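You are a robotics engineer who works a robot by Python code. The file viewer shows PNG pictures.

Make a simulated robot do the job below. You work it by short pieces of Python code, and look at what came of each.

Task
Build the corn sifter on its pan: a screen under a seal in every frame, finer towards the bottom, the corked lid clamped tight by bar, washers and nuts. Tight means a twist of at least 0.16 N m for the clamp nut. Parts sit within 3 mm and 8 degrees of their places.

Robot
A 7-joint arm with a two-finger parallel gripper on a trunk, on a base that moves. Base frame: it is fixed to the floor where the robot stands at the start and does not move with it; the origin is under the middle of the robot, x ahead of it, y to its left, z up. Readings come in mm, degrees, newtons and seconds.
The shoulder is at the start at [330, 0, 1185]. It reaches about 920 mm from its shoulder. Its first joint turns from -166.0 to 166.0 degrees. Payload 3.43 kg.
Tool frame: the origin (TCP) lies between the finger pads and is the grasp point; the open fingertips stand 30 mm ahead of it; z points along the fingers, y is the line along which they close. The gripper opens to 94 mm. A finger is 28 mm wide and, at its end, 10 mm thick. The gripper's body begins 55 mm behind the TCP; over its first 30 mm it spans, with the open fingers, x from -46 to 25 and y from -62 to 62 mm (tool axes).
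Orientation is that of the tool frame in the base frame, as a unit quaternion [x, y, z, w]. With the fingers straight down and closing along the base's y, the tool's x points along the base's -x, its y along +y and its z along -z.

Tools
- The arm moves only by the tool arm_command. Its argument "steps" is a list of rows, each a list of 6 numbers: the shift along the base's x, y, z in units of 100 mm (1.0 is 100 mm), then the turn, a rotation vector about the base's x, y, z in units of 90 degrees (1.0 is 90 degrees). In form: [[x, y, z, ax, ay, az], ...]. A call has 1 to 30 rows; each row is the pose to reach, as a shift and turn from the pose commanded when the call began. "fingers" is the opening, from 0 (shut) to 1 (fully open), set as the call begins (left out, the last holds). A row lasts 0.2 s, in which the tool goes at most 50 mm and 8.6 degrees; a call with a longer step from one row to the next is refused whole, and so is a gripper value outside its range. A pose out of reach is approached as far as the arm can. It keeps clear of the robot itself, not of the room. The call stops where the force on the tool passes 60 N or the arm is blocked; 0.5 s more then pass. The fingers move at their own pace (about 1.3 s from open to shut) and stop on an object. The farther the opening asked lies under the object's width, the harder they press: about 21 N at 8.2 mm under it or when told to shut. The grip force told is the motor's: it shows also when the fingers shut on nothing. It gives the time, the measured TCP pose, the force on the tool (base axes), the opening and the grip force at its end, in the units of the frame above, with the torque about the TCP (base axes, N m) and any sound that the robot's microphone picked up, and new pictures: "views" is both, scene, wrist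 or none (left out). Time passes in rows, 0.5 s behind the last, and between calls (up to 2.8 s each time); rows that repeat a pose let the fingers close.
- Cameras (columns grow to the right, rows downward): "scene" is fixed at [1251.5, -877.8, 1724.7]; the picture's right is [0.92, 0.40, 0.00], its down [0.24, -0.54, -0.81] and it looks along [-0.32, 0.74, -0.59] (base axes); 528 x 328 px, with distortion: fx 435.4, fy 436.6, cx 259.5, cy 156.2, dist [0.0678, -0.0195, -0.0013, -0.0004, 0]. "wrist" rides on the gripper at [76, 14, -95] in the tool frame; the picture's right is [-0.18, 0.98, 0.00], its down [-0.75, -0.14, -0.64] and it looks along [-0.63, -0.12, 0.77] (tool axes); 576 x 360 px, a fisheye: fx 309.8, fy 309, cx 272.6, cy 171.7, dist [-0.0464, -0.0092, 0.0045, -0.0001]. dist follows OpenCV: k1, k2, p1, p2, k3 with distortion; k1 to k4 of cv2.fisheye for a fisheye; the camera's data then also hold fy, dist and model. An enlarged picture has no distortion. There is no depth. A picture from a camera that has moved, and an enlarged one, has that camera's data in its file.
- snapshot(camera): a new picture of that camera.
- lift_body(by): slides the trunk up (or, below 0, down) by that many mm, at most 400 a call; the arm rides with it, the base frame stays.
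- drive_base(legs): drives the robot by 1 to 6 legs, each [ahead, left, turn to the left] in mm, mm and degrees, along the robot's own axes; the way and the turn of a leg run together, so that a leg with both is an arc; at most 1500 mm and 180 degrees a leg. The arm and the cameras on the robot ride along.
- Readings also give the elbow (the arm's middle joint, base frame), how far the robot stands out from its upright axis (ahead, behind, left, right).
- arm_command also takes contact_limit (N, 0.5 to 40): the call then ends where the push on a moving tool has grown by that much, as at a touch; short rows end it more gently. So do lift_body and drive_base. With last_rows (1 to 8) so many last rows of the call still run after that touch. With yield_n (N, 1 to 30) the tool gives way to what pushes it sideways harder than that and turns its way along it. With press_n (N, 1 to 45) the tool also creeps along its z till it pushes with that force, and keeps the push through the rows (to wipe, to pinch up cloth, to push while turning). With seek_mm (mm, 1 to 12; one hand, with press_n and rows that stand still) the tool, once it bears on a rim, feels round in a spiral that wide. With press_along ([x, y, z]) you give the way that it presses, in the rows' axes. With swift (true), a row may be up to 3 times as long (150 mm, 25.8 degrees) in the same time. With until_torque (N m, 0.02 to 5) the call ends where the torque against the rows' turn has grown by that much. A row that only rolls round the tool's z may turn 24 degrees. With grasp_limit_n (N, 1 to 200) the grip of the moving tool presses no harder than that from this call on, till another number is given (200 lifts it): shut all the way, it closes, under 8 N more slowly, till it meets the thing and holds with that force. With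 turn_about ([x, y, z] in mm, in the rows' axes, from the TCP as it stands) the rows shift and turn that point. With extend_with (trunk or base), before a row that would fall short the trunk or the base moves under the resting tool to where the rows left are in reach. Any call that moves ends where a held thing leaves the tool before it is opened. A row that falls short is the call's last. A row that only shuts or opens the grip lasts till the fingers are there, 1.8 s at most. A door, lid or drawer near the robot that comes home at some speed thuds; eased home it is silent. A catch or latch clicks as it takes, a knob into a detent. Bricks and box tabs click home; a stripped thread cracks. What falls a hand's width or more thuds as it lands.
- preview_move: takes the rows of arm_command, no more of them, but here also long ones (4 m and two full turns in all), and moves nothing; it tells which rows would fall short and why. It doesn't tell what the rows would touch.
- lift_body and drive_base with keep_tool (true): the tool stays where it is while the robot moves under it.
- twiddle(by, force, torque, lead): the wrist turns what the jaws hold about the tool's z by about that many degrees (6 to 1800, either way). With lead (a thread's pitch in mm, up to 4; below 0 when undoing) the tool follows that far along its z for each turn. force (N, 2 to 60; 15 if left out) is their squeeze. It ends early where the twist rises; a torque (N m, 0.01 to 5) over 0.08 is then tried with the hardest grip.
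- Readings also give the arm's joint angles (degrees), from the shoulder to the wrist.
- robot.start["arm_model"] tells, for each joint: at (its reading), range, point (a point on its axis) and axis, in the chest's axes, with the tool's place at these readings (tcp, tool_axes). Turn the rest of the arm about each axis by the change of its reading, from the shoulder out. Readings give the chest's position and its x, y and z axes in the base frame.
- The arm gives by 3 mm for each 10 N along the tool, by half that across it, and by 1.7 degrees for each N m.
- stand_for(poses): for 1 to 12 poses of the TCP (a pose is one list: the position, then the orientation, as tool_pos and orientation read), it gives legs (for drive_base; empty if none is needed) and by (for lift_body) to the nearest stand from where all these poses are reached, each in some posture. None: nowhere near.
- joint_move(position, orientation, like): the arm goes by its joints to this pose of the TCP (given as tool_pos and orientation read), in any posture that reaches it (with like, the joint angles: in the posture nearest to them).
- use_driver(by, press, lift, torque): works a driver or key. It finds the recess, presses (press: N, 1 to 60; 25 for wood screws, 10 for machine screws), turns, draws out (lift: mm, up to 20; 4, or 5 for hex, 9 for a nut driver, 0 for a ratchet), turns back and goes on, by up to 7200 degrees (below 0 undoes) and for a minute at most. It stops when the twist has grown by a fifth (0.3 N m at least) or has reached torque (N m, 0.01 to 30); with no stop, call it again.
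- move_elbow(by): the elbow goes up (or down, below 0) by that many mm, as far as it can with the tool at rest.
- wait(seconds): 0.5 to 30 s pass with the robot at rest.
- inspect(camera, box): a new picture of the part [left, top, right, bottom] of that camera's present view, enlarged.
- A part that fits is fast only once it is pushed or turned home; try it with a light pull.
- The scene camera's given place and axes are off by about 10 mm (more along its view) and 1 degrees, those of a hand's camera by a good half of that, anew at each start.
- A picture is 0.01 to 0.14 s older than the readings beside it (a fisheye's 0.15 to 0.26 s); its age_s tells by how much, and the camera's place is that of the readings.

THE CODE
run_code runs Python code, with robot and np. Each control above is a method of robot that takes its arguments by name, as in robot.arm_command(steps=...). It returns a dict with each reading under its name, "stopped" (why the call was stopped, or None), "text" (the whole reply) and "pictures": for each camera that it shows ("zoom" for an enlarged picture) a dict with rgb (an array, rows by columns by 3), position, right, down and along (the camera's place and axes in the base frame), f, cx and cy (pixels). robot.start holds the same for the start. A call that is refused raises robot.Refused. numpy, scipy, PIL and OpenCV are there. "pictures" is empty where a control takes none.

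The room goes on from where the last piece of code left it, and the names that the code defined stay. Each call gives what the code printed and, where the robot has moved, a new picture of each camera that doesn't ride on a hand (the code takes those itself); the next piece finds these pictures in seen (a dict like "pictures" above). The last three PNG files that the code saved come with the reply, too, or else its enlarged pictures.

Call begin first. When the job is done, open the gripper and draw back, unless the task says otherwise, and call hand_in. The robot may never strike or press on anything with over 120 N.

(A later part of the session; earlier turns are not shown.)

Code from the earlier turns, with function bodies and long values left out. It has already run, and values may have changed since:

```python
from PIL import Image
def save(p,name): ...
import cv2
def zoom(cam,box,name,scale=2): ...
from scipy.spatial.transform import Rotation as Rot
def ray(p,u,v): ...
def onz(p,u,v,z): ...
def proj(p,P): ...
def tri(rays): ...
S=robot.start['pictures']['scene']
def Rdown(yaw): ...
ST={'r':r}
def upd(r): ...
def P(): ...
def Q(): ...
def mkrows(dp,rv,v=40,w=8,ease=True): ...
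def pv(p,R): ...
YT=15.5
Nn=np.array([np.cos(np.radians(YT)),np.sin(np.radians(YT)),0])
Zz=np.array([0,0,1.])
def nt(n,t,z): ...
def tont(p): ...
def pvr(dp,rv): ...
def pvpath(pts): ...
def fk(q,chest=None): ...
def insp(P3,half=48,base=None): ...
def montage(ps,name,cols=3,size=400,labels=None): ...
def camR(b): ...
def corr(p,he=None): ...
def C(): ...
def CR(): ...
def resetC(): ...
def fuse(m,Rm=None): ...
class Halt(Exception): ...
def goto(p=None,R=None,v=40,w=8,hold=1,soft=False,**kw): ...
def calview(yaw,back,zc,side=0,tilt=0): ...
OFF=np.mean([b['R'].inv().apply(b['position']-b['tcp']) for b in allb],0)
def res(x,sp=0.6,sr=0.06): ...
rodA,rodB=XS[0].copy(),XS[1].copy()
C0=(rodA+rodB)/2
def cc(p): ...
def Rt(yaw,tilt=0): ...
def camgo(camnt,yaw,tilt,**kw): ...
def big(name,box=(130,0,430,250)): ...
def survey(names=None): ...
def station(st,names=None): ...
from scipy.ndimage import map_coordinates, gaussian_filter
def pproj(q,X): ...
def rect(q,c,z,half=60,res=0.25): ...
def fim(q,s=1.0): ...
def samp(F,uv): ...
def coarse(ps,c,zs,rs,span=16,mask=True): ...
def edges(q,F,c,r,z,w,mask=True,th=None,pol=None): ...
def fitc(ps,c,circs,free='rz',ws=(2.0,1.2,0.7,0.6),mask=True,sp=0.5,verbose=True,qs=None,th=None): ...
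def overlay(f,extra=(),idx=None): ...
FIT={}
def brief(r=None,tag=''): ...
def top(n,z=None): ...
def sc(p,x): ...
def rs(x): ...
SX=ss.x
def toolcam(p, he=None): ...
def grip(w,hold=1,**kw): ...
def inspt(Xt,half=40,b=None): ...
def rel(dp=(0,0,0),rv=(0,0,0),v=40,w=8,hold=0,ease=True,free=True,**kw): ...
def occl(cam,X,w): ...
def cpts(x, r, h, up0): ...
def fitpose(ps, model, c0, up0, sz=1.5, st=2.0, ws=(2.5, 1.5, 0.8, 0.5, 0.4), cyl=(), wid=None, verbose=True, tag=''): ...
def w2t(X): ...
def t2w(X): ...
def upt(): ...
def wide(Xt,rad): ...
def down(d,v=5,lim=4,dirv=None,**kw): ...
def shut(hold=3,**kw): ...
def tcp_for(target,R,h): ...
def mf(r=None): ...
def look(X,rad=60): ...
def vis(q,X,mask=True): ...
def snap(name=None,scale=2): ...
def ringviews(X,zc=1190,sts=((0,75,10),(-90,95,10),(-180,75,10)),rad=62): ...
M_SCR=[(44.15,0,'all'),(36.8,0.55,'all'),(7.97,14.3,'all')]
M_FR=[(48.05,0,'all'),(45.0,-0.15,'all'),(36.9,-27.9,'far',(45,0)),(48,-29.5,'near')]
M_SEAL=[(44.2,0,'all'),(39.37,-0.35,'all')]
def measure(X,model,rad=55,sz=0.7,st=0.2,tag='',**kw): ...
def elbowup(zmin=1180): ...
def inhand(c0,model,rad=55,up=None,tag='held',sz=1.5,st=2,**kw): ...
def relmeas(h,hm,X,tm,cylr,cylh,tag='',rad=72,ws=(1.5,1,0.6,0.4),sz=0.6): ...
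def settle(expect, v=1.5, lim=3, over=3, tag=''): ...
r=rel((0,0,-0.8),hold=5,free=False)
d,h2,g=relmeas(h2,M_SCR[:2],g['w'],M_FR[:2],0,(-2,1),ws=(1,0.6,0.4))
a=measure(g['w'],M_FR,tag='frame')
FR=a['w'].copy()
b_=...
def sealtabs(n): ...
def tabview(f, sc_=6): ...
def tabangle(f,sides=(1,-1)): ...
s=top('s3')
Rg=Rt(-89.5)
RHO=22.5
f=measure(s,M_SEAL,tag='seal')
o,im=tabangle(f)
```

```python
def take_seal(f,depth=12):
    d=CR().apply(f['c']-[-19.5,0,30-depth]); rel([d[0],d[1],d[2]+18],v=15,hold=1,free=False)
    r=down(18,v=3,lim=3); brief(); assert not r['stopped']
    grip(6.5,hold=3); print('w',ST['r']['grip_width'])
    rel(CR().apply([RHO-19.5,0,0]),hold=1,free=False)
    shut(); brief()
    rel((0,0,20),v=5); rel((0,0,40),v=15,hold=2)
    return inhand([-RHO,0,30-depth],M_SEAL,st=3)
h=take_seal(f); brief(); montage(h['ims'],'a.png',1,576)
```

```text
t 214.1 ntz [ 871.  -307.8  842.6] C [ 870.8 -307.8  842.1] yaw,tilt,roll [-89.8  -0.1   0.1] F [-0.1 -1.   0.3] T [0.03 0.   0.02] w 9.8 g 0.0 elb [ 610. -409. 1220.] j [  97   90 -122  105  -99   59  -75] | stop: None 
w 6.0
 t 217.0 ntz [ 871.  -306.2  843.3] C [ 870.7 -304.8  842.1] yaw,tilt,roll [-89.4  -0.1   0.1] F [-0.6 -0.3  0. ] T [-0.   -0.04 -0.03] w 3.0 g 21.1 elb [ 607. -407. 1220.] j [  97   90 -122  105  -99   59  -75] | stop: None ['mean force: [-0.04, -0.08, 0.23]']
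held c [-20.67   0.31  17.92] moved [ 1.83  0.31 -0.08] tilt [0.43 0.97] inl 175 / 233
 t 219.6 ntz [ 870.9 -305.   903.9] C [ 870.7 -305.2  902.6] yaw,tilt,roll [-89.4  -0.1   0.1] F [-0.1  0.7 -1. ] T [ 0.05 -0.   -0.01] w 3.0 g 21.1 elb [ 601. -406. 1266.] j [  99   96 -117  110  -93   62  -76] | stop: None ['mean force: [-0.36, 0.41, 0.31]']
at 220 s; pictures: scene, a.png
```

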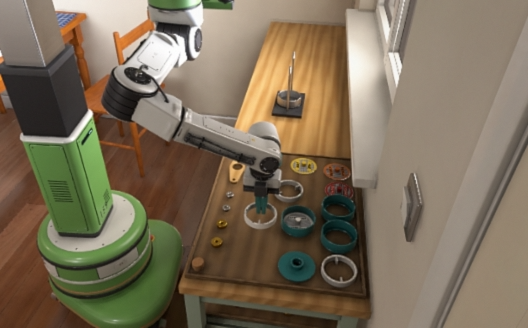

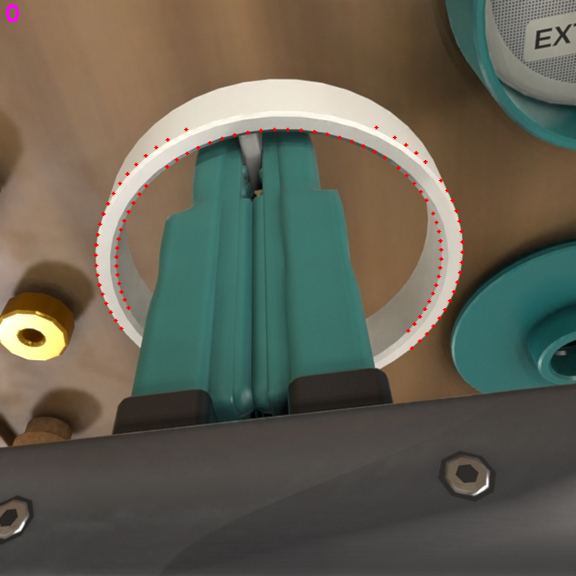

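```python
M_SEAL2=[(44.2,0,'all'),(39.37,-0.35,'all'),(44.25,-16.6,'near'),(39.3,-16.6,'far',(39.3,0))]
f0=fitpose(f['p'],M_SEAL2,f['c'],f['up'],sz=0.5,st=0.2,wid=10,ws=(1,0.6,0.4))
h=fitpose(h['p'],M_SEAL2,h['c'],[0,0,-1],sz=1.5,st=3)
p=inspt([12,0,20],32)
montage(f0['ims']+h['ims']+[p],'a.png',3,576)
```

```text
c [-19.25  -1.06  62.96] moved [-0.08 -0.01 -0.06] tilt [0.04 0.18] inl 290 / 310
 c [-21.01   0.21  17.77] moved [-0.34 -0.1  -0.15] tilt [0.02 0.59] inl 268 / 325
at 220 s; pictures: a.png
```

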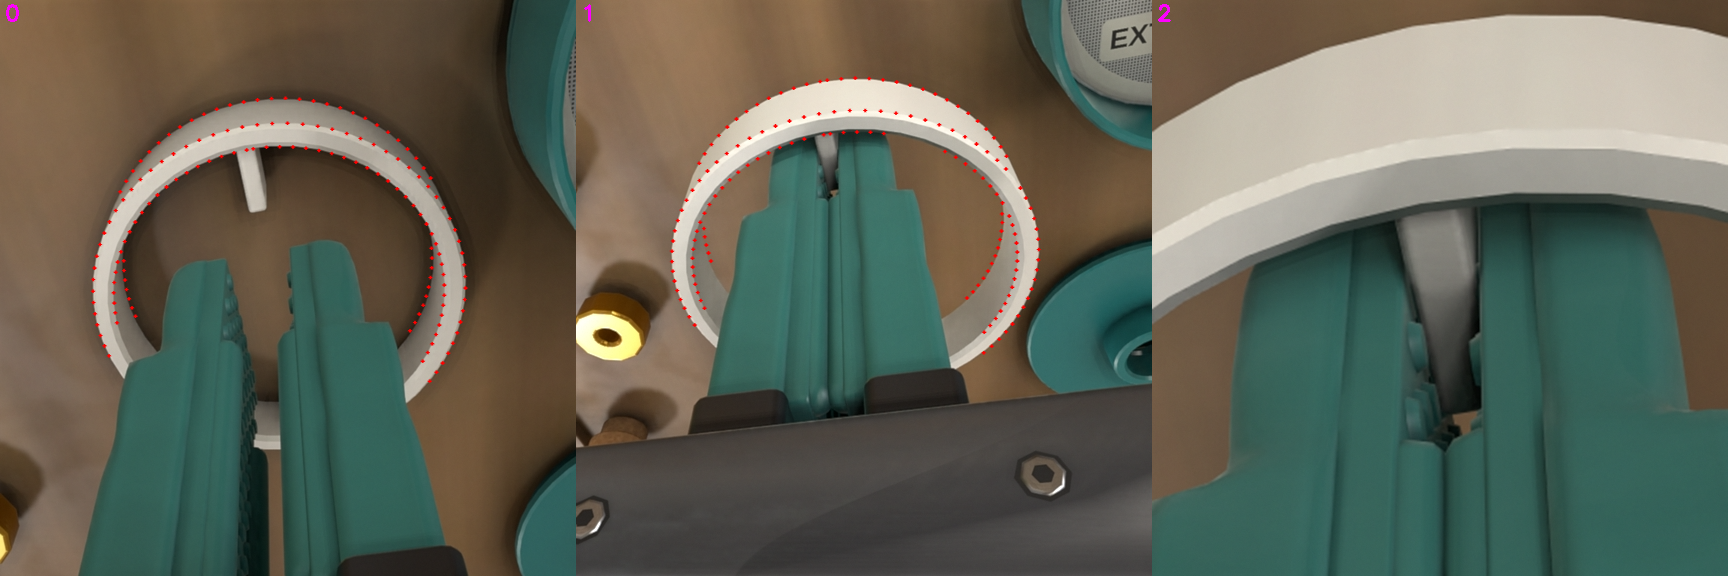

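```python
rel((0,0,-50),v=15); went=settle(10,v=1.5,lim=2.5)
grip(7,hold=3); print(ST['r']['grip_width'])
a=inhand(h['c'],M_SEAL2,st=0.2,sz=0.7,ws=(1.5,1,0.6,0.4)); ims=a['ims']
for i in range(3):
    rel(CR().apply([1.0,0,0]),hold=2,free=False); a=inhand(a['c']-[0.5,0,0],M_SEAL2,st=0.2,sz=0.3,ws=(1,0.6,0.4)); ims+=a['ims']
montage(ims,'a.png',2,576)
```

```text
went 10.6 of 10 stopped F [0.  1.1 1.1] T [ 0.01  0.04 -0.01]
6.0
held c [-20.92   0.08  17.49] moved [ 0.09 -0.13 -0.29] tilt [0.06 0.15] inl 272 / 313
held c [-21.92   0.16  17.88] moved [-0.5   0.08  0.39] tilt [0.05 0.18] inl 266 / 310
held c [-22.88  -0.03  17.64] moved [-0.46 -0.19 -0.24] tilt [0.04 0.14] inl 256 / 295
held c [-23.83   0.01  18.  ] moved [-0.45  0.04  0.36] tilt [0.07 0.16] inl 252 / 282
at 226 s; pictures: scene, a.png
```

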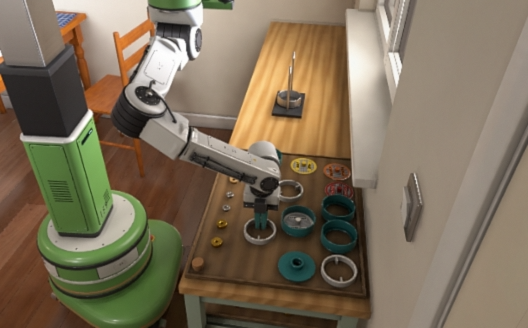

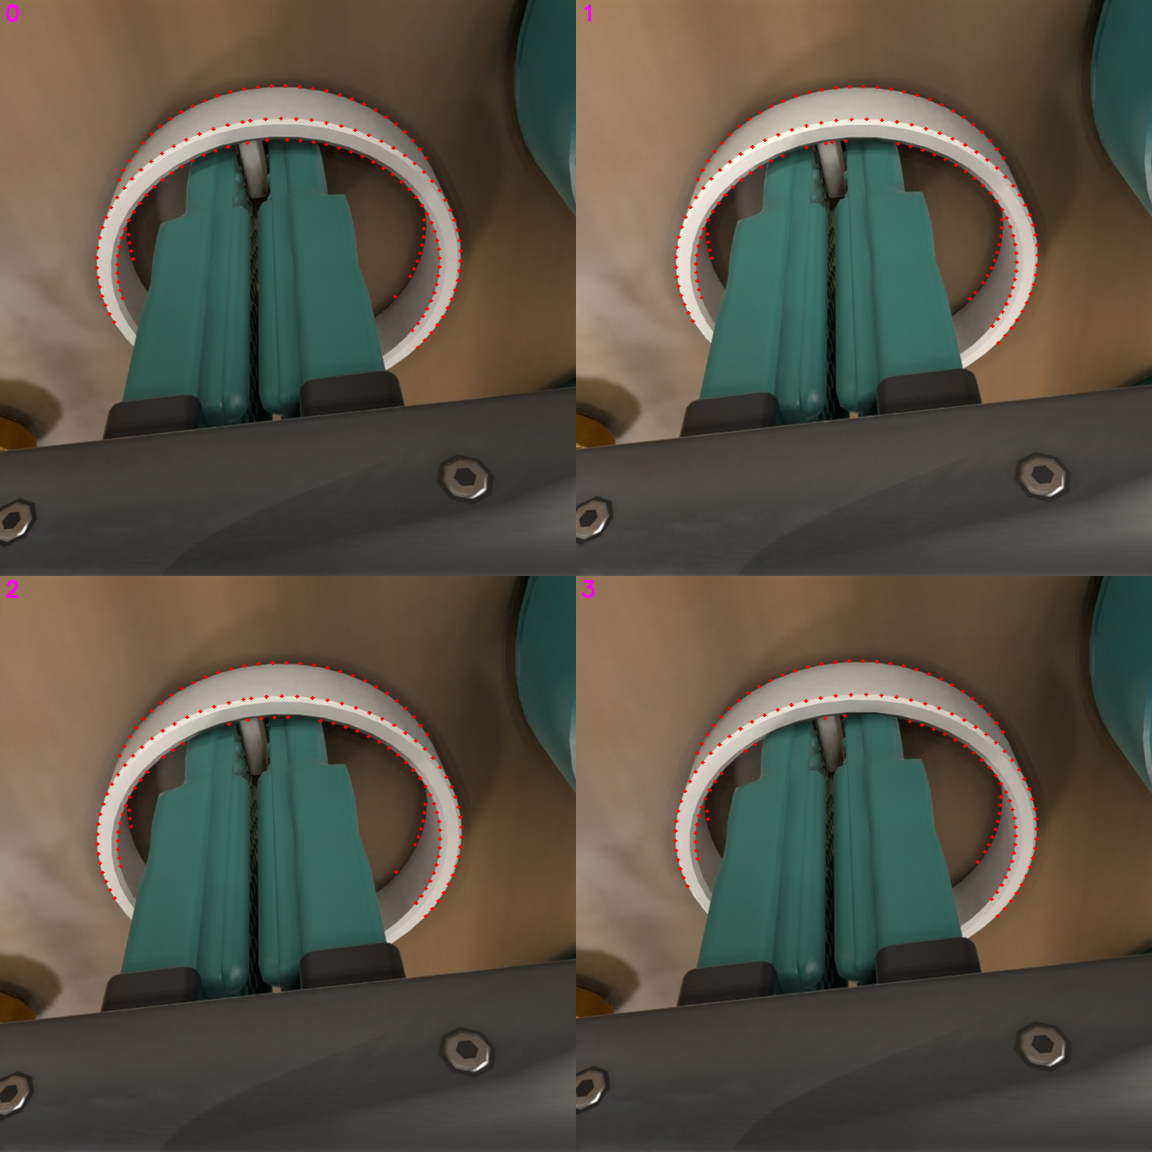

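```python
RHO=23.5
rel(CR().apply([-0.3,0,0]),hold=1,free=False); shut()
rel((0,0,20),v=5); rel((0,0,50),v=15,hold=2)
h=inhand([-RHO,0,17.8],M_SEAL2,st=2,ws=(1.5,1,0.6,0.4))
def level(h):
    # tool orientation that makes the held part's axis vertical
    u=CR().apply(h['up']); ax=np.cross(u,Zz); return Rot.from_rotvec(ax/np.linalg.norm(ax)*np.arcsin(np.linalg.norm(ax)))*CR()
Rg=level(h)
goto(tcp_for(FR+[0,0,17+25],Rg,h['c']),Rg,hold=2)
d,h2,g=relmeas(h,M_SEAL2,FR,M_FR[:2]+M_FR[3:],44.3,(-17,0))
rel([d[0],d[1],d[2]+17+6],v=10,free=False)
d,h2,g=relmeas(h2,M_SEAL2,g['w'],M_FR[:2]+M_FR[3:],44.3,(-17,0))
montage(h['ims']+h2['ims']+g['ims'],'a.png',3,576)
```

```text
held c [-23.8    0.14  17.75] moved [-0.3   0.14 -0.05] tilt [0.15 0.5 ] inl 257 / 304
held c [-23.75   0.15  17.81] moved [0.05 0.01 0.05] tilt [ 0.   -0.03] inl 273 / 307
target c [-24.42  -0.38  59.54] moved [-0.37 -0.16 -0.11] tilt [0.01 0.13] inl 203 / 206
 target-held [ -0.44  -0.32 -41.74] held axis [ 0.01 -0.06]
held c [-23.74   0.13  17.81] moved [ 0.01 -0.02  0.  ] tilt [0.03 0.03] inl 277 / 307
target c [-23.16  -0.69  41.  ] moved [ 0.79 -0.79  0.19] tilt [0.01 0.15] inl 182 / 201
 target-held [ -0.77   0.77 -23.18] held axis [ 0.04 -0.02]
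at 235 s; pictures: scene, a.png
```

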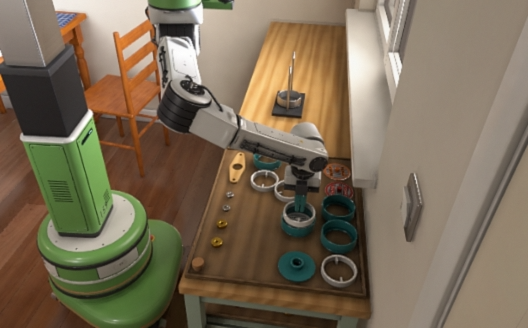

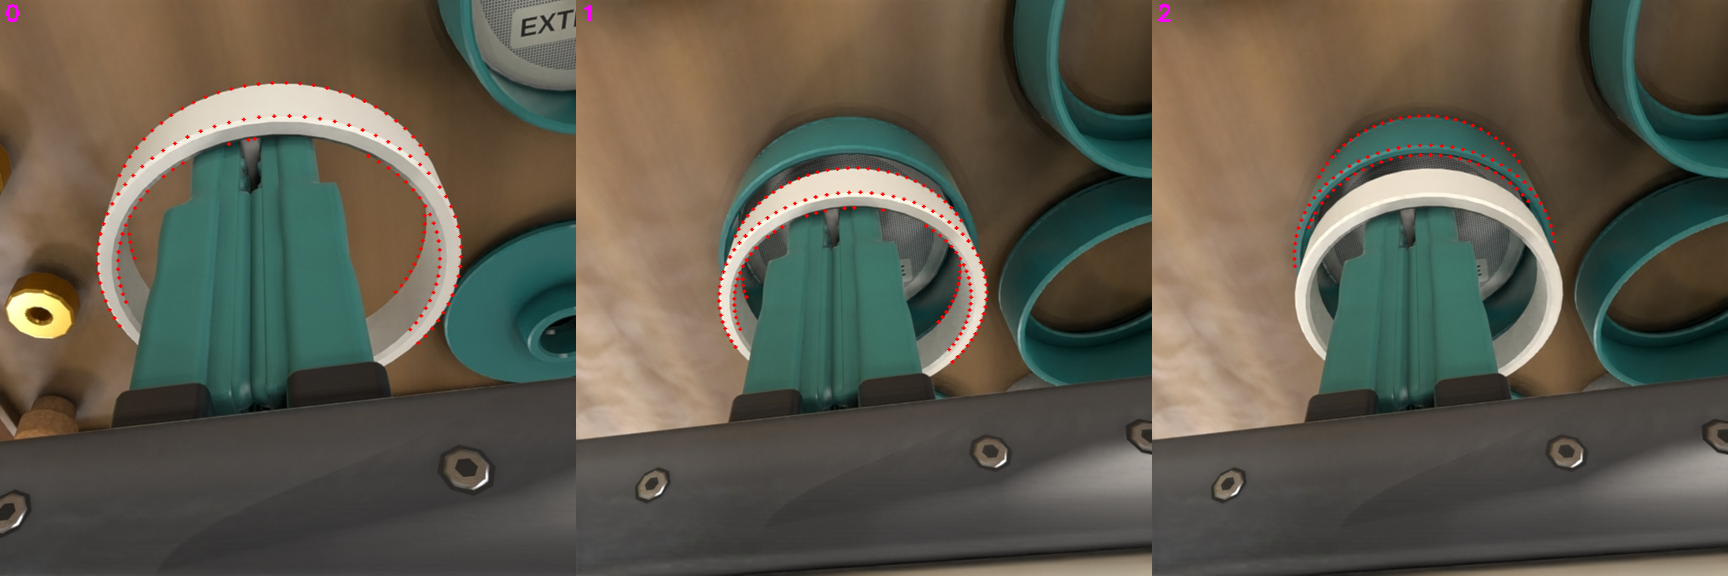

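```python
M_FRT=M_FR[:2]+M_FR[3:]
def servo(d,h2,g,hm,tm,cylr,cylh,dz=1.0,tol=0.25,n=4,bias=np.zeros(3),**kw):
    for i in range(n):
        e=d+bias
        if np.hypot(*e[:2])<tol: break
        rel([e[0],e[1],-dz],v=10,free=False)
        d,h2,g=relmeas(h2,hm,g['w'],tm,cylr,cylh,ws=(1,0.6,0.4),**kw)
    return d,h2,g
d,h2,g=servo(d,h2,g,M_SEAL2,M_FRT,44.3,(-17,0))
went=settle(-d[2]+6.3)
r=rel((0,0,-0.8),hold=5,free=False); print(mf().round(2),tont(np.array(r['ft_torque'])).round(2))
d,h2,g=relmeas(h2,[(39.37,-0.35,'all')],g['w'],M_FRT,0,(-2,1),ws=(1,0.6,0.4))
montage(h2['ims']+g['ims'],'a.png',2,576)
```

```text
held c [-23.75   0.13  17.83] moved [-0.01 -0.    0.02] tilt [0.02 0.02] inl 275 / 307
target c [-23.88   0.31  40.37] moved [0.04 0.23 0.38] tilt [0.02 0.16] inl 179 / 194
 target-held [  0.23   0.06 -22.54] held axis [ 0.06 -0.01]
 went 28.5 of 28.8 stopped F [ 0.5 -0.   1.3] T [-0.05  0.02  0.  ]
[-0.23  0.22  0.69] [-0.07  0.03 -0.03]
held c [-23.58   0.07  17.88] moved [ 0.17 -0.05  0.05] tilt [-0.01  0.18] inl 101 / 102
target c [-24.8    0.04  11.46] moved [-1.17 -0.33  0.42] tilt [0.03 0.11] inl 255 / 271
 target-held [-0.03 -1.28  6.41] held axis [0.05 0.17]
at 243 s; pictures: scene, a.png
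```

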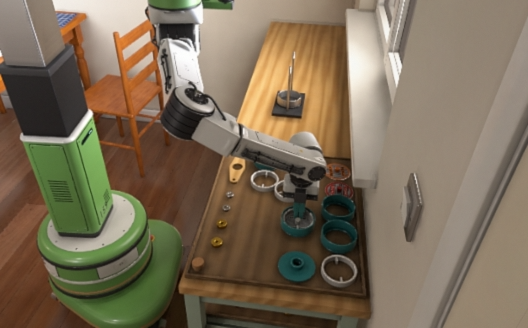

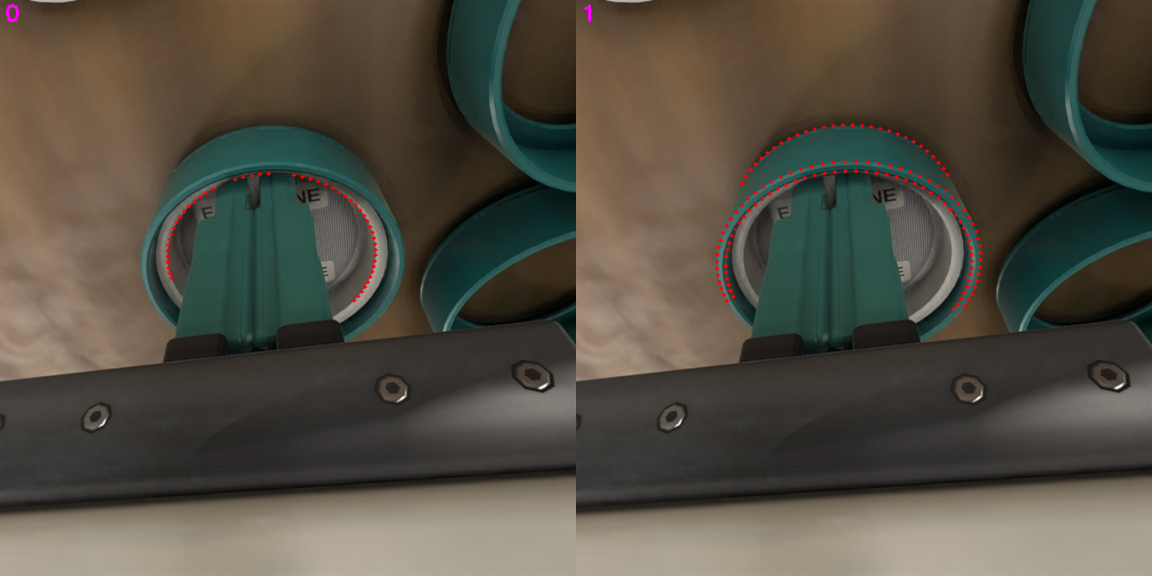

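```python
r=rel((0,0,-1.0),hold=5,free=False); print(mf().round(2),tont(np.array(r['ft_torque'])).round(2))
rel((0,0,1.2),free=False); grip(7,hold=3); print(ST['r']['grip_width'])
rel((0,0,24),v=4,free=False); rel((0,0,30),v=15); grip(80,hold=3)
def check_filled(X,tag=''):
    a=measure(X,M_FRT,tag='frame')
    s_=fitpose(a['p'],[(39.37,-0.35,'all',(45,6.3)),(44.2,0,'far',(45,6.3))],a['c']-6.3*a['up'],upt(),st=2,ws=(1.2,0.6,0.4),tag='seal')
    k_=fitpose(a['p'],[(36.8,0.55,'all',(39.3,17.5)),(7.97,14.3,'all')],a['c']-24.1*a['up'],upt(),st=2,ws=(1.2,0.6,0.4),tag='screen')
    print(tag,'frame',tont(a['w']).round(1),'seal rel',tont(CR().apply(s_['c']-a['c'])).round(2),'screen rel',tont(CR().apply(k_['c']-a['c'])).round(2))
    return a,a['ims']+s_['ims']+k_['ims']
goto(np.r_[g['w'][:2],905],Rt(-90))
a,ims=check_filled(g['w']); montage(ims,'a.png',3,576); FR=a['w']
```

```text
[-0.66  0.76  3.  ] [-0.11  0.01 -0.06]
5.9
frame c [-0.37 -0.68 62.17] moved [-0.16 -0.63 -0.72] tilt [0.11 0.11] inl 372 / 398
seal c [ 0.54 -0.36 68.67] moved [0.92 0.33 0.19] tilt [0.13 0.29] inl 279 / 300
screen c [-0.82 -1.3  86.02] moved [-0.4  -0.57 -0.25] tilt [0.12 0.27] inl 301 / 309
 frame [ 972.9 -283.1  843. ] seal rel [ 0.31  0.91 -6.49] screen rel [ -0.62  -0.45 -23.85]
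at 251 s; pictures: scene, a.png
```

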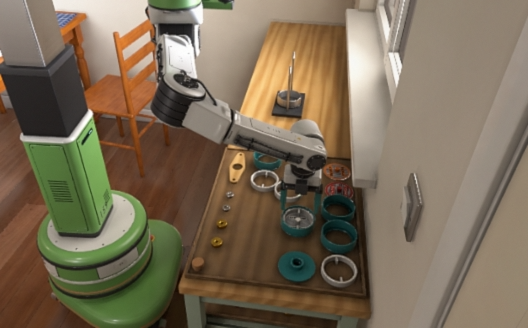

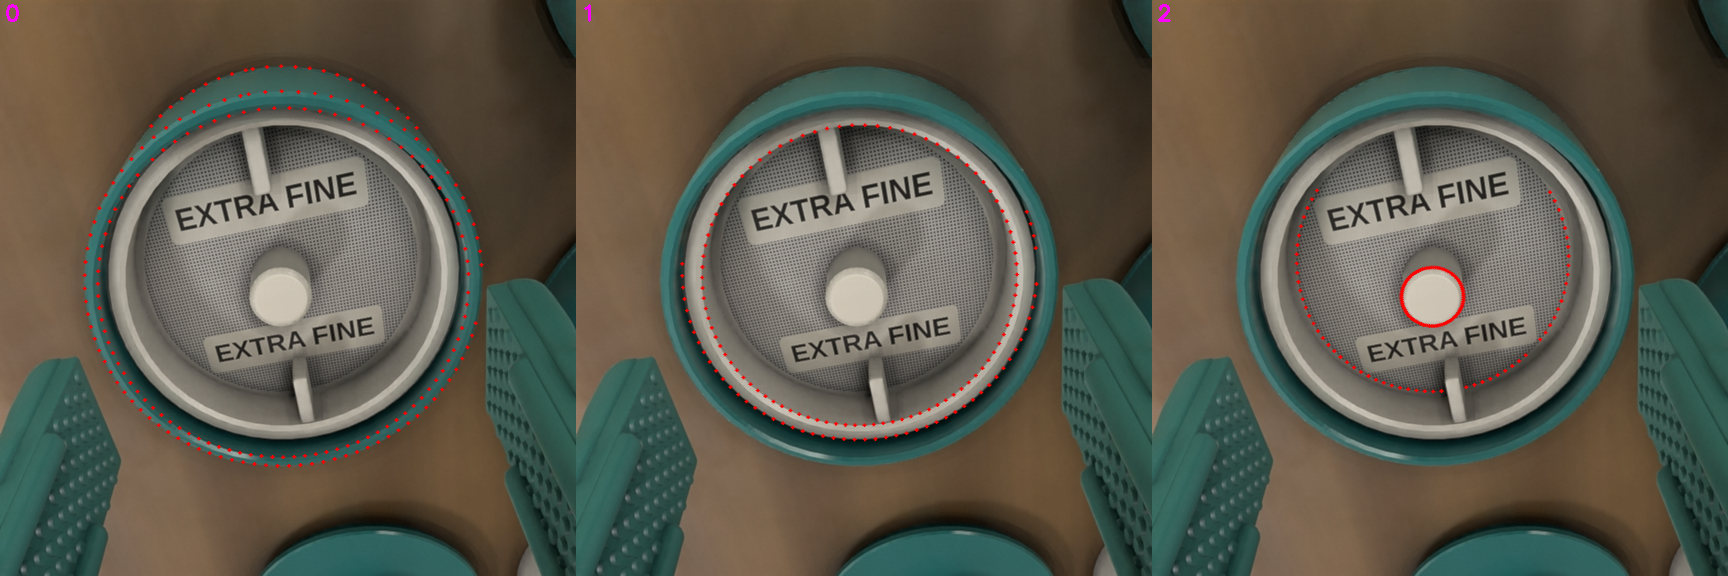

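```python
def take_frame(X,yaw=-90,rm=42.7,depth=19,op=24,model=None):
    model=model or M_FRT
    Rg=Rt(yaw); grip(op,hold=2)
    goto(tcp_for(X,Rg,[0,rm,30-depth])+[0,0,depth+14],Rg,hold=1)
    f=measure(X,model,tag='frame'); d=CR().apply(f['c']-[0,rm,30-depth])
    rel([d[0],d[1],-5],free=False); r=down(-d[2]-5,v=4,lim=3); assert not r['stopped'], brief()
    shut(); brief()
    rel((0,0,15),v=5); rel((0,0,45),v=15,hold=2)
    h=inhand([0,rm,30-depth],model,rad=58,st=3,up=[0,0,-1]); brief(); return h
h=take_frame(FR); montage(h['ims'],'a.png',1,576)
```

```text
frame c [ 0.18 44.75 43.75] moved [ 0.14  1.76 -0.35] tilt [-0.01  0.07] inl 329 / 351
 t 262.4 ntz [ 932.2 -284.5  853.5] C [ 932.  -283.   854.3] yaw,tilt,roll [-90.    0.1  -0.1] F [-0.5  0.   1.6] T [ 0.11 -0.03  0.03] w 8.5 g 20.8 elb [ 674. -399. 1227.] j [  87   91 -120  100  -95   60  -72] | stop: None ['mean force: [-0.41, 0.07, 1.02]']
held c [ 0.31 44.02 11.71] moved [0.31 1.32 0.71] tilt [ 0.48 -0.01] inl 299 / 309
 t 265.8 ntz [ 930.1 -285.3  915.5] C [ 931.8 -283.4  914.3] yaw,tilt,roll [-90.    0.1   0.1] F [ 0.2 -0.1 -2. ] T [-0.03  0.06  0.06] w 8.5 g 20.9 elb [ 661. -398. 1266.] j [  89   97 -116  104  -89   63  -72] | stop: None ['mean force: [-0.35, -0.04, -1.32]']
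at 268 s; pictures: scene, a.png
```

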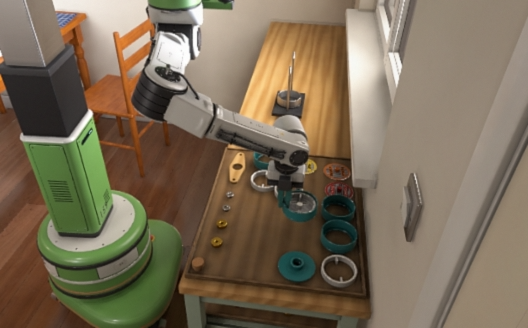

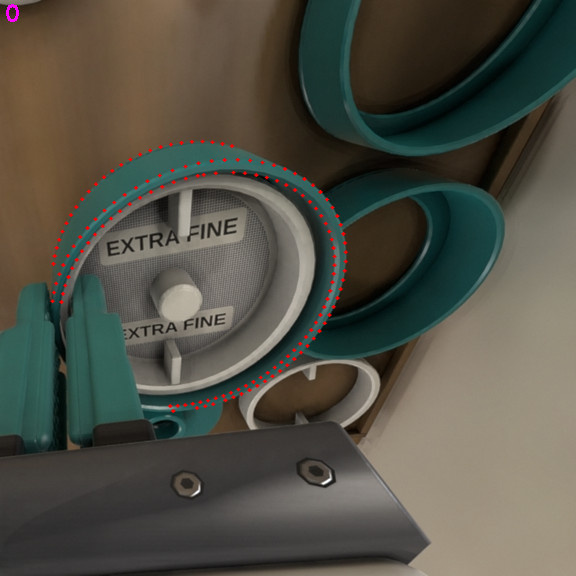

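```python
def lev(h,R):
    u=R.apply(h['up']); ax=np.cross(u,Zz); n_=np.linalg.norm(ax)
    return R if n_<1e-6 else Rot.from_rotvec(ax/n_*np.arcsin(n_))*R
def to_stack(h,topc,lift=55):
    Rs=lev(h,Rt(-75)); ps=tcp_for(np.array(topc)+[0,0,lift],Rs,h['c']); z=max(ps[2],935)
    goto(nt(870,-150,z),v=30); goto(nt(850,150,z),Rs,v=30)
    goto(ps-Nn*110,Rs,v=30); elbowup(ps[2]+280); brief()
    r=rel(ps-C(),v=5,ease=False,contact_limit=5); assert not r['stopped'], brief()
PT=nt(892.4,406.6,851)
to_stack(h,PT,lift=36+22)
M_PANT=[(48.05,0,'all'),(45.03,-0.15,'all')]
d,h2,g=relmeas(h,M_FRT,PT,M_PANT,48,(-30,0),rad=75); brief()
montage(h2['ims']+g['ims'],'a.png',2,576)
zoom('scene',[255,65,325,115],'b.png')
```

```text
t 278.8 ntz [739.7 393.7 921.3] C [739.8 394.7 920.6] yaw,tilt,roll [-75.3  -0.2  -0.4] F [ 0.6  0.3 -1.5] T [-0.04  0.09 -0.01] w 8.5 g 21.1 elb [ 924.  131. 1195.] j [ -17   86 -103   99  -96   78   16] | stop: None 
held c [ 0.28 43.97 11.72] moved [-0.02 -0.05  0.01] tilt [-0.05  0.21] inl 276 / 306
target c [ 0.35 42.8  69.56] moved [ 0.27 -0.65 -0.03] tilt [ 0. -0.] inl 89 / 95
 target-held [ -0.7   -0.19 -57.85] held axis [-0.08  0.25]
 t 285.3 ntz [849.9 396.8 919.9] C [849.9 395.3 920.2] yaw,tilt,roll [-75.3  -0.2  -0.4] F [-0.2  0.1 -1.3] T [-0.01  0.08  0.03] w 8.5 g 21.1 elb [ 941.   87. 1200.] j [  -9   86 -103   88  -94   77   -2] | stop: None ['mean force: [0.18, -0.23, -1.43]']
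at 289 s; pictures: scene, a.png, b.png
```

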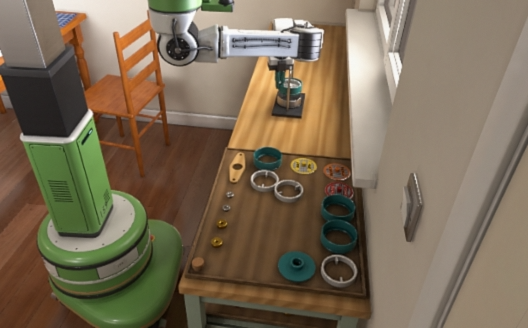

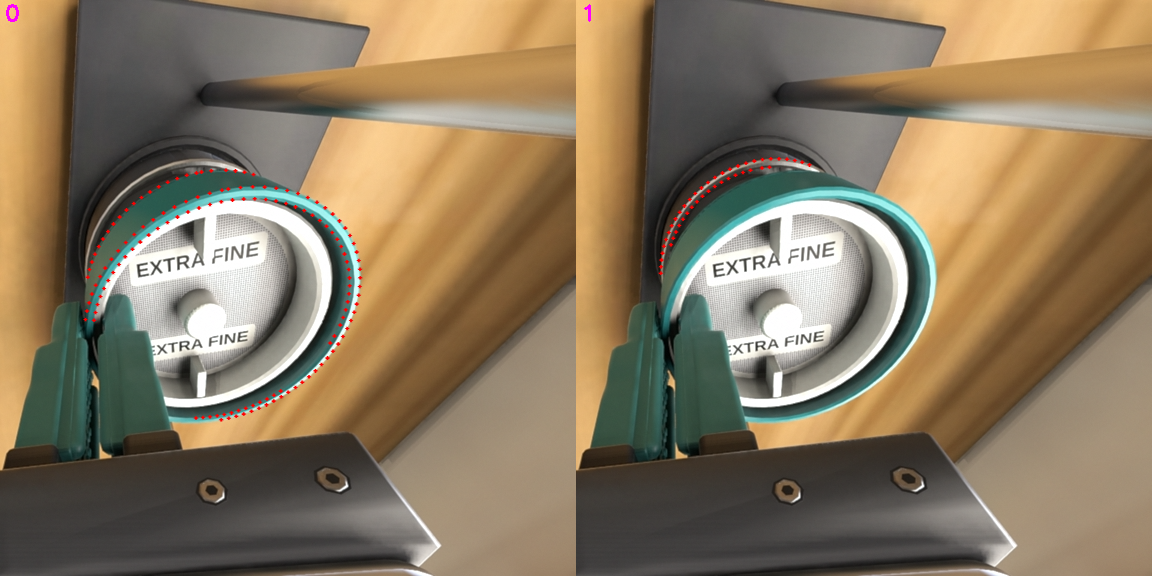

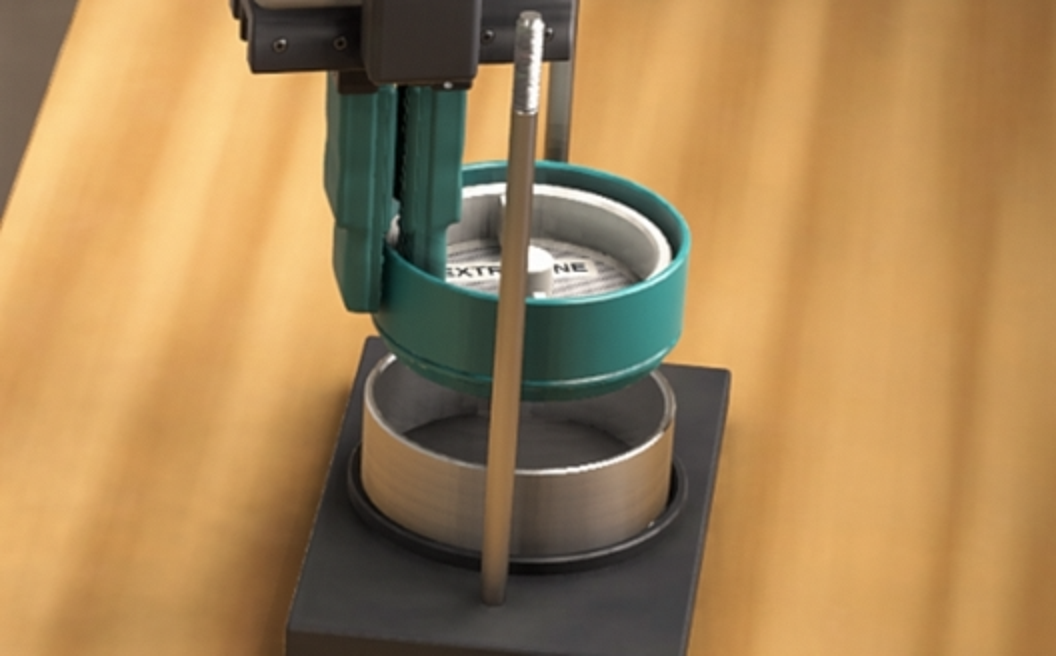

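```python
rel([d[0],d[1],d[2]+40],v=8,free=False)
d,h2,g=relmeas(h2,M_FRT,g['w'],M_PANT,47.3,(-29,0),rad=65,ws=(1,0.6,0.4),sz=0.3)
def scenefit(circs,name='b.png',half=20):
    # circs: list of (centre, r, kind); returns the sideways (picture-right) offset of each, in mm
    mid=np.mean([c[0] for c in circs],0); u,v=proj(sc(S,SX),mid)[0]
    p=robot.inspect(camera='scene',box=[int(u-half*1.6),int(v-half),int(u+half*1.6),int(v+half)])['pictures']['zoom']; q=sc(p,SX)
    F=fim(q,0.7); im=cv2.resize(q['rgb'],None,fx=2,fy=2,interpolation=cv2.INTER_CUBIC); out=[]
    for c,r,kind in circs:
        vh=(q['position']-c)*[1,1,0]; vh/=np.linalg.norm(vh); rt=np.cross(Zz,vh); res_=[]
        for sg in(1,-1):
            hs=np.linspace(*kind,12); s=np.linspace(-2.5,2.5,101)
            X=c+hs[:,None,None]*Zz+(sg*(r+s))[None,:,None]*rt
            pr=samp(F,pproj(q,X)).mean(0); gr=np.linalg.norm(pr[4:]-pr[:-4],axis=1); j=gr.argmax()+2
            res_.append((sg*s[j],gr.max()))
            A=pproj(q,X[[0,-1],j])*2+.5; cv2.line(im,tuple(np.round(A[0]).astype(int)),tuple(np.round(A[1]).astype(int)),(255,0,0),1)
        out.append(res_)
    Image.fromarray(im).save(name); return np.round(out,2)
print(scenefit([(t2w(h2['c']),48,(-27,-20)),(g['w'],48,(-10,-3))]))
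montage(h2['ims']+g['ims'],'a.png',2,576)
```

```text
held c [ 0.29 43.99 11.72] moved [0.01 0.02 0.01] tilt [ 0.09 -0.14] inl 292 / 308
target c [ 0.51 44.06 51.74] moved [0.19 0.4  0.02] tilt [0.   0.01] inl 50 / 51
 target-held [  0.32   0.27 -40.01] held axis [0.04 0.14]
[[[ 0.15  0.03]
  [-0.05  0.03]]

 [[ 1.5   0.05]
  [ 0.85  0.09]]]
at 296 s; pictures: scene, b.png, a.png
```

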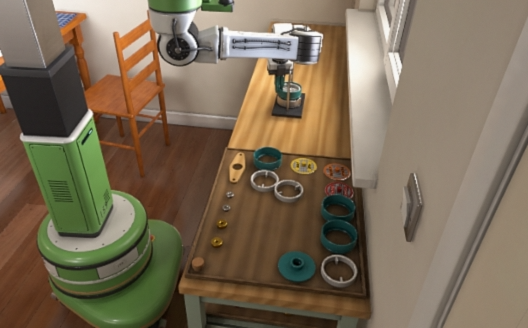

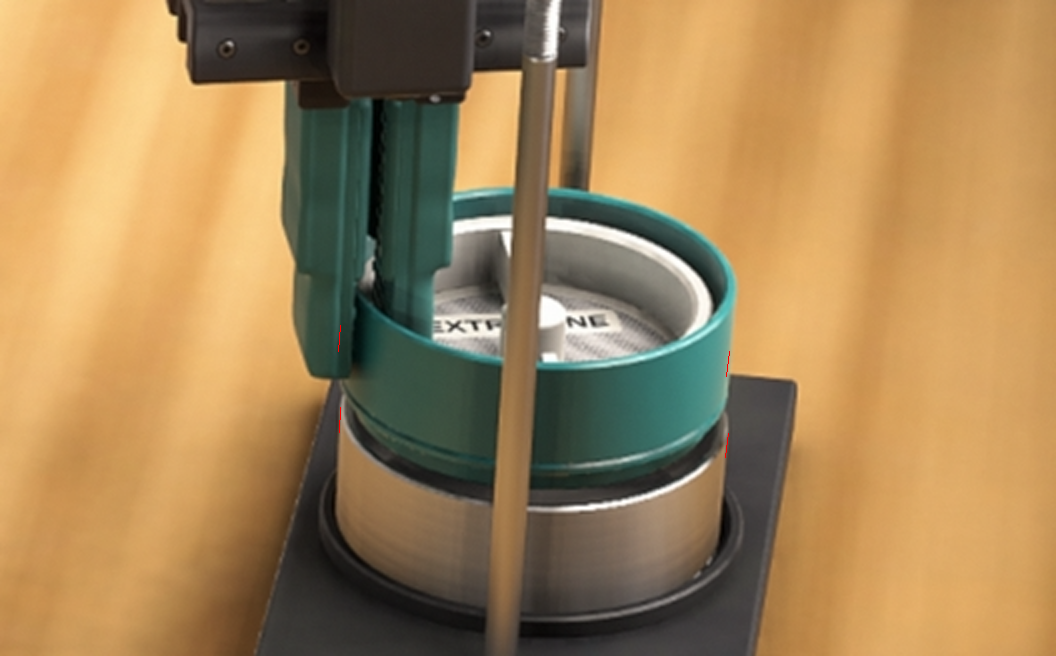

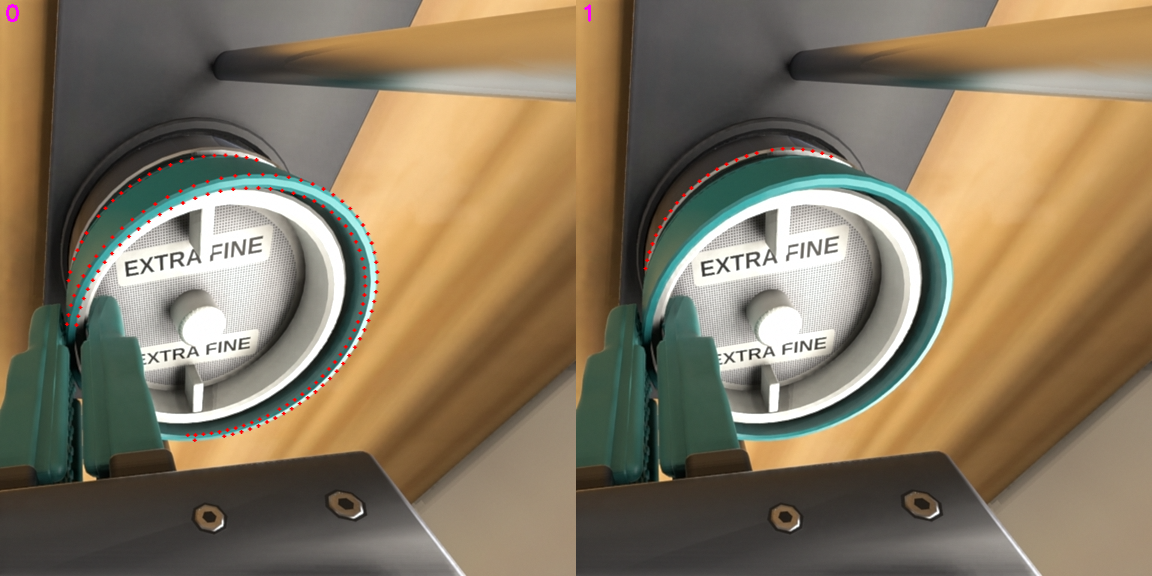

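```python
rel(nt(1.0,0.1,-0.5),free=False)
went=settle(9.5,v=0.8,lim=3,over=2.5)
for i in range(2):
    r=rel((0,0,-0.8),hold=5,free=False); print(mf().round(2),tont(np.array(r['ft_torque'])).round(2))
rel(hold=1); p=wide(h2['c']+[0,0,15],65); h3=fitpose(p,M_FRT,h2['c'],h2['up'],sz=1,st=2,ws=(1.5,1,0.6,0.4))
print(tont(t2w(h3['c'])))
print(scenefit([(t2w(h3['c']),48,(-27,-20)),(g['w'],48,(-10,-3))]))
montage(h3['ims'],'a.png',1,576)
```

```text
went 9.2 of 9.5 stopped F [ 0.4 -0.2  1.3] T [ 0.05  0.08 -0.01]
[ 0.06 -0.13  1.59] [0.08 0.03 0.  ]
[ 0.13 -0.97  3.47] [0.05 0.04 0.01]
 c [ 0.17 43.74 11.87] moved [-0.12 -0.25  0.15] tilt [ 1.49 -0.02] inl 276 / 313
[892.50991086 406.62947467 879.56528766]
[[[ 0.8   0.07]
  [-0.1   0.03]]

 [[ 1.6   0.05]
  [ 0.95  0.06]]]
at 310 s; pictures: scene, b.png, a.png
```

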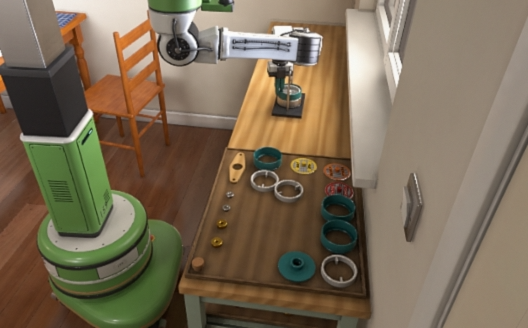

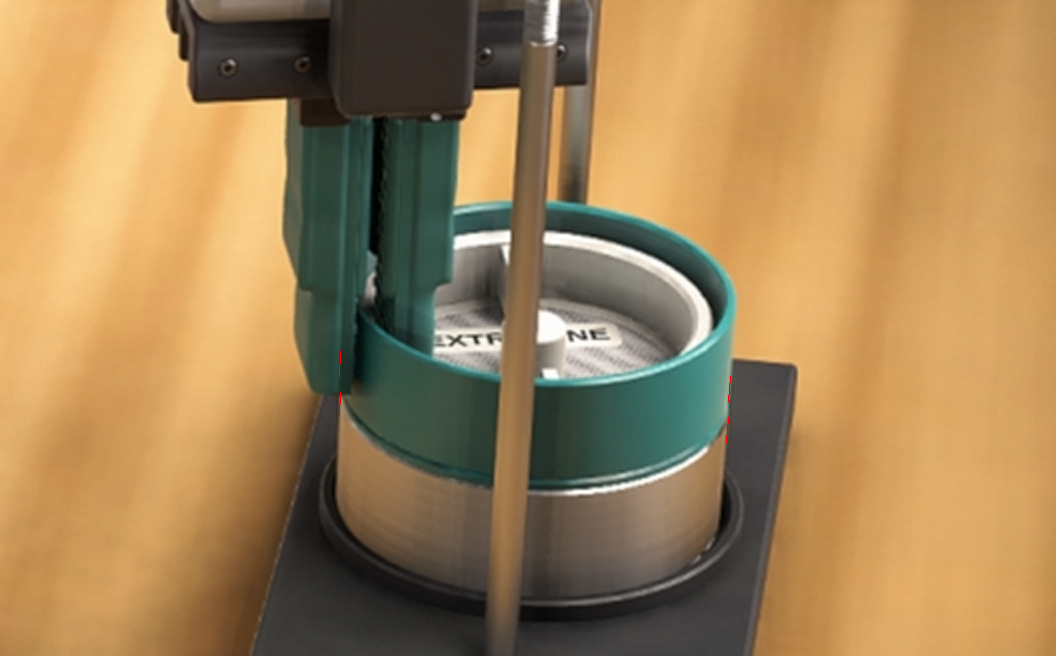

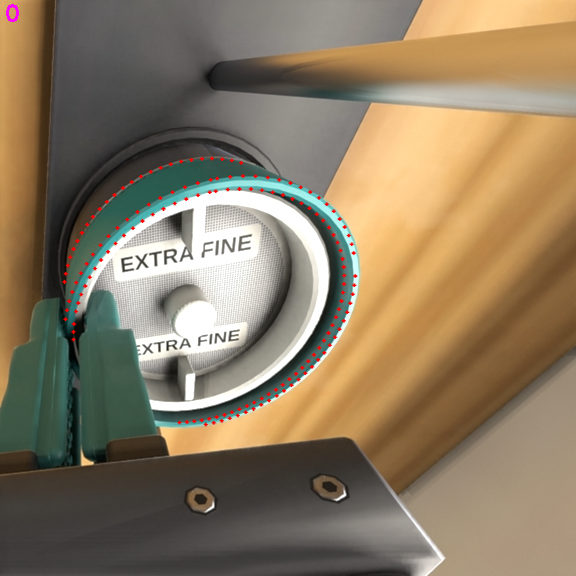

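```python
def release_frame(op=22):
    rel((0,0,1.4),free=False); grip(op,hold=3); rel((0,0,24),v=6,free=False); rel((0,0,16),v=15)
    goto(np.r_[C()[:2]-15*Nn[:2],1090],v=30,fingers=None) if False else rel(nt(-15,0,1090-C()[2]),v=30)
    grip(94,hold=1)
def stackcheck(zt_,circs,sts=((-45,70,10),(-135,70,10),(0,75,10)),name='a.png'):
    X=np.r_[C0[:2],zt_]; vs=[]
    for yaw,back,tilt in sts:
        R=Rt(yaw,tilt); f_=Rot.from_euler('z',YT+yaw,degrees=True).apply([1,0,0])
        goto(np.array([X[0],X[1],1200])-f_*back-R.apply(OFF),R,hold=2); p=look(X,60); b=p['base']
        vs.append((p,insp(rodA,30,b),insp(rodB,30,b)))
    qs=[]; ims=[]
    for p,a,b in vs:
        offs=[]
        for pp,Rd in((a,rodA),(b,rodB)):
            if pp is None: continue
            q=cc(pp)
            if not vis(q,Rd[None])[0]: continue
            o=coarse([pp],Rd,[Rd[2]],[2.9],span=3)[0][1]
            f=fitc([pp],o,[(2.9,Rd[2])],free='',sp=0.01,ws=(0.6,0.4),verbose=False); offs.append(Rd-f['c']); ims.append(overlay(f)[0][188:388,188:388])
        q=cc(p); q['position']=q['position']+np.mean(offs,0)*[1,1,0]; qs.append(q); print('  rod offs',[tont(o)[:2].round(2).tolist() for o in offs])
    o=coarse([v[0] for v in vs],X,[circs[0][1]],[circs[0][0]],span=5)[0][1]
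    f=fitc(None,o,circs,qs=qs,sp=0.2,free='z',ws=(1.2,0.8,0.5))
    print('stack - rods mid',tont(f['c']-C0)[:2].round(2),'z',f['circs'][:,1].round(1))
    montage(overlay(f),name,3,576); montage(ims,'b.png',6,250); return f
release_frame(); brief()
F1=stackcheck(881,[(48.05,881),(45,880.9),(39.37,874.2),(7.97,871.2)])
```

```text
t 320.5 ntz [ 834.1  394.6 1088.2] C [ 834.5  394.8 1089.7] yaw,tilt,roll [-75.   -0.3  -0.3] F [-0.4  0.1  0.1] T [ 0.   -0.02  0.  ] w 93.8 g 0.0 elb [ 944.   84. 1295.] j [ -8 100 -91  92 -80  89   0] | stop: None ['mean force: [-0.08, -0.08, 0.08]']
  rod offs [[0.28, -0.08], [0.14, -0.77]]
  rod offs [[0.48, 0.12], [0.69, -0.26]]
  rod offs [[-0.53, 0.11]]
[892.2 406.6 880.3] [[48.05, 880.31], [45.0, 876.99], [39.37, 874.88], [7.97, 872.74]] inl 835 / 968 off 0.3
stack - rods mid [-1.27  0.07] z [880.3 877.  874.9 872.7]
at 331 s; pictures: scene, a.png, b.png
```

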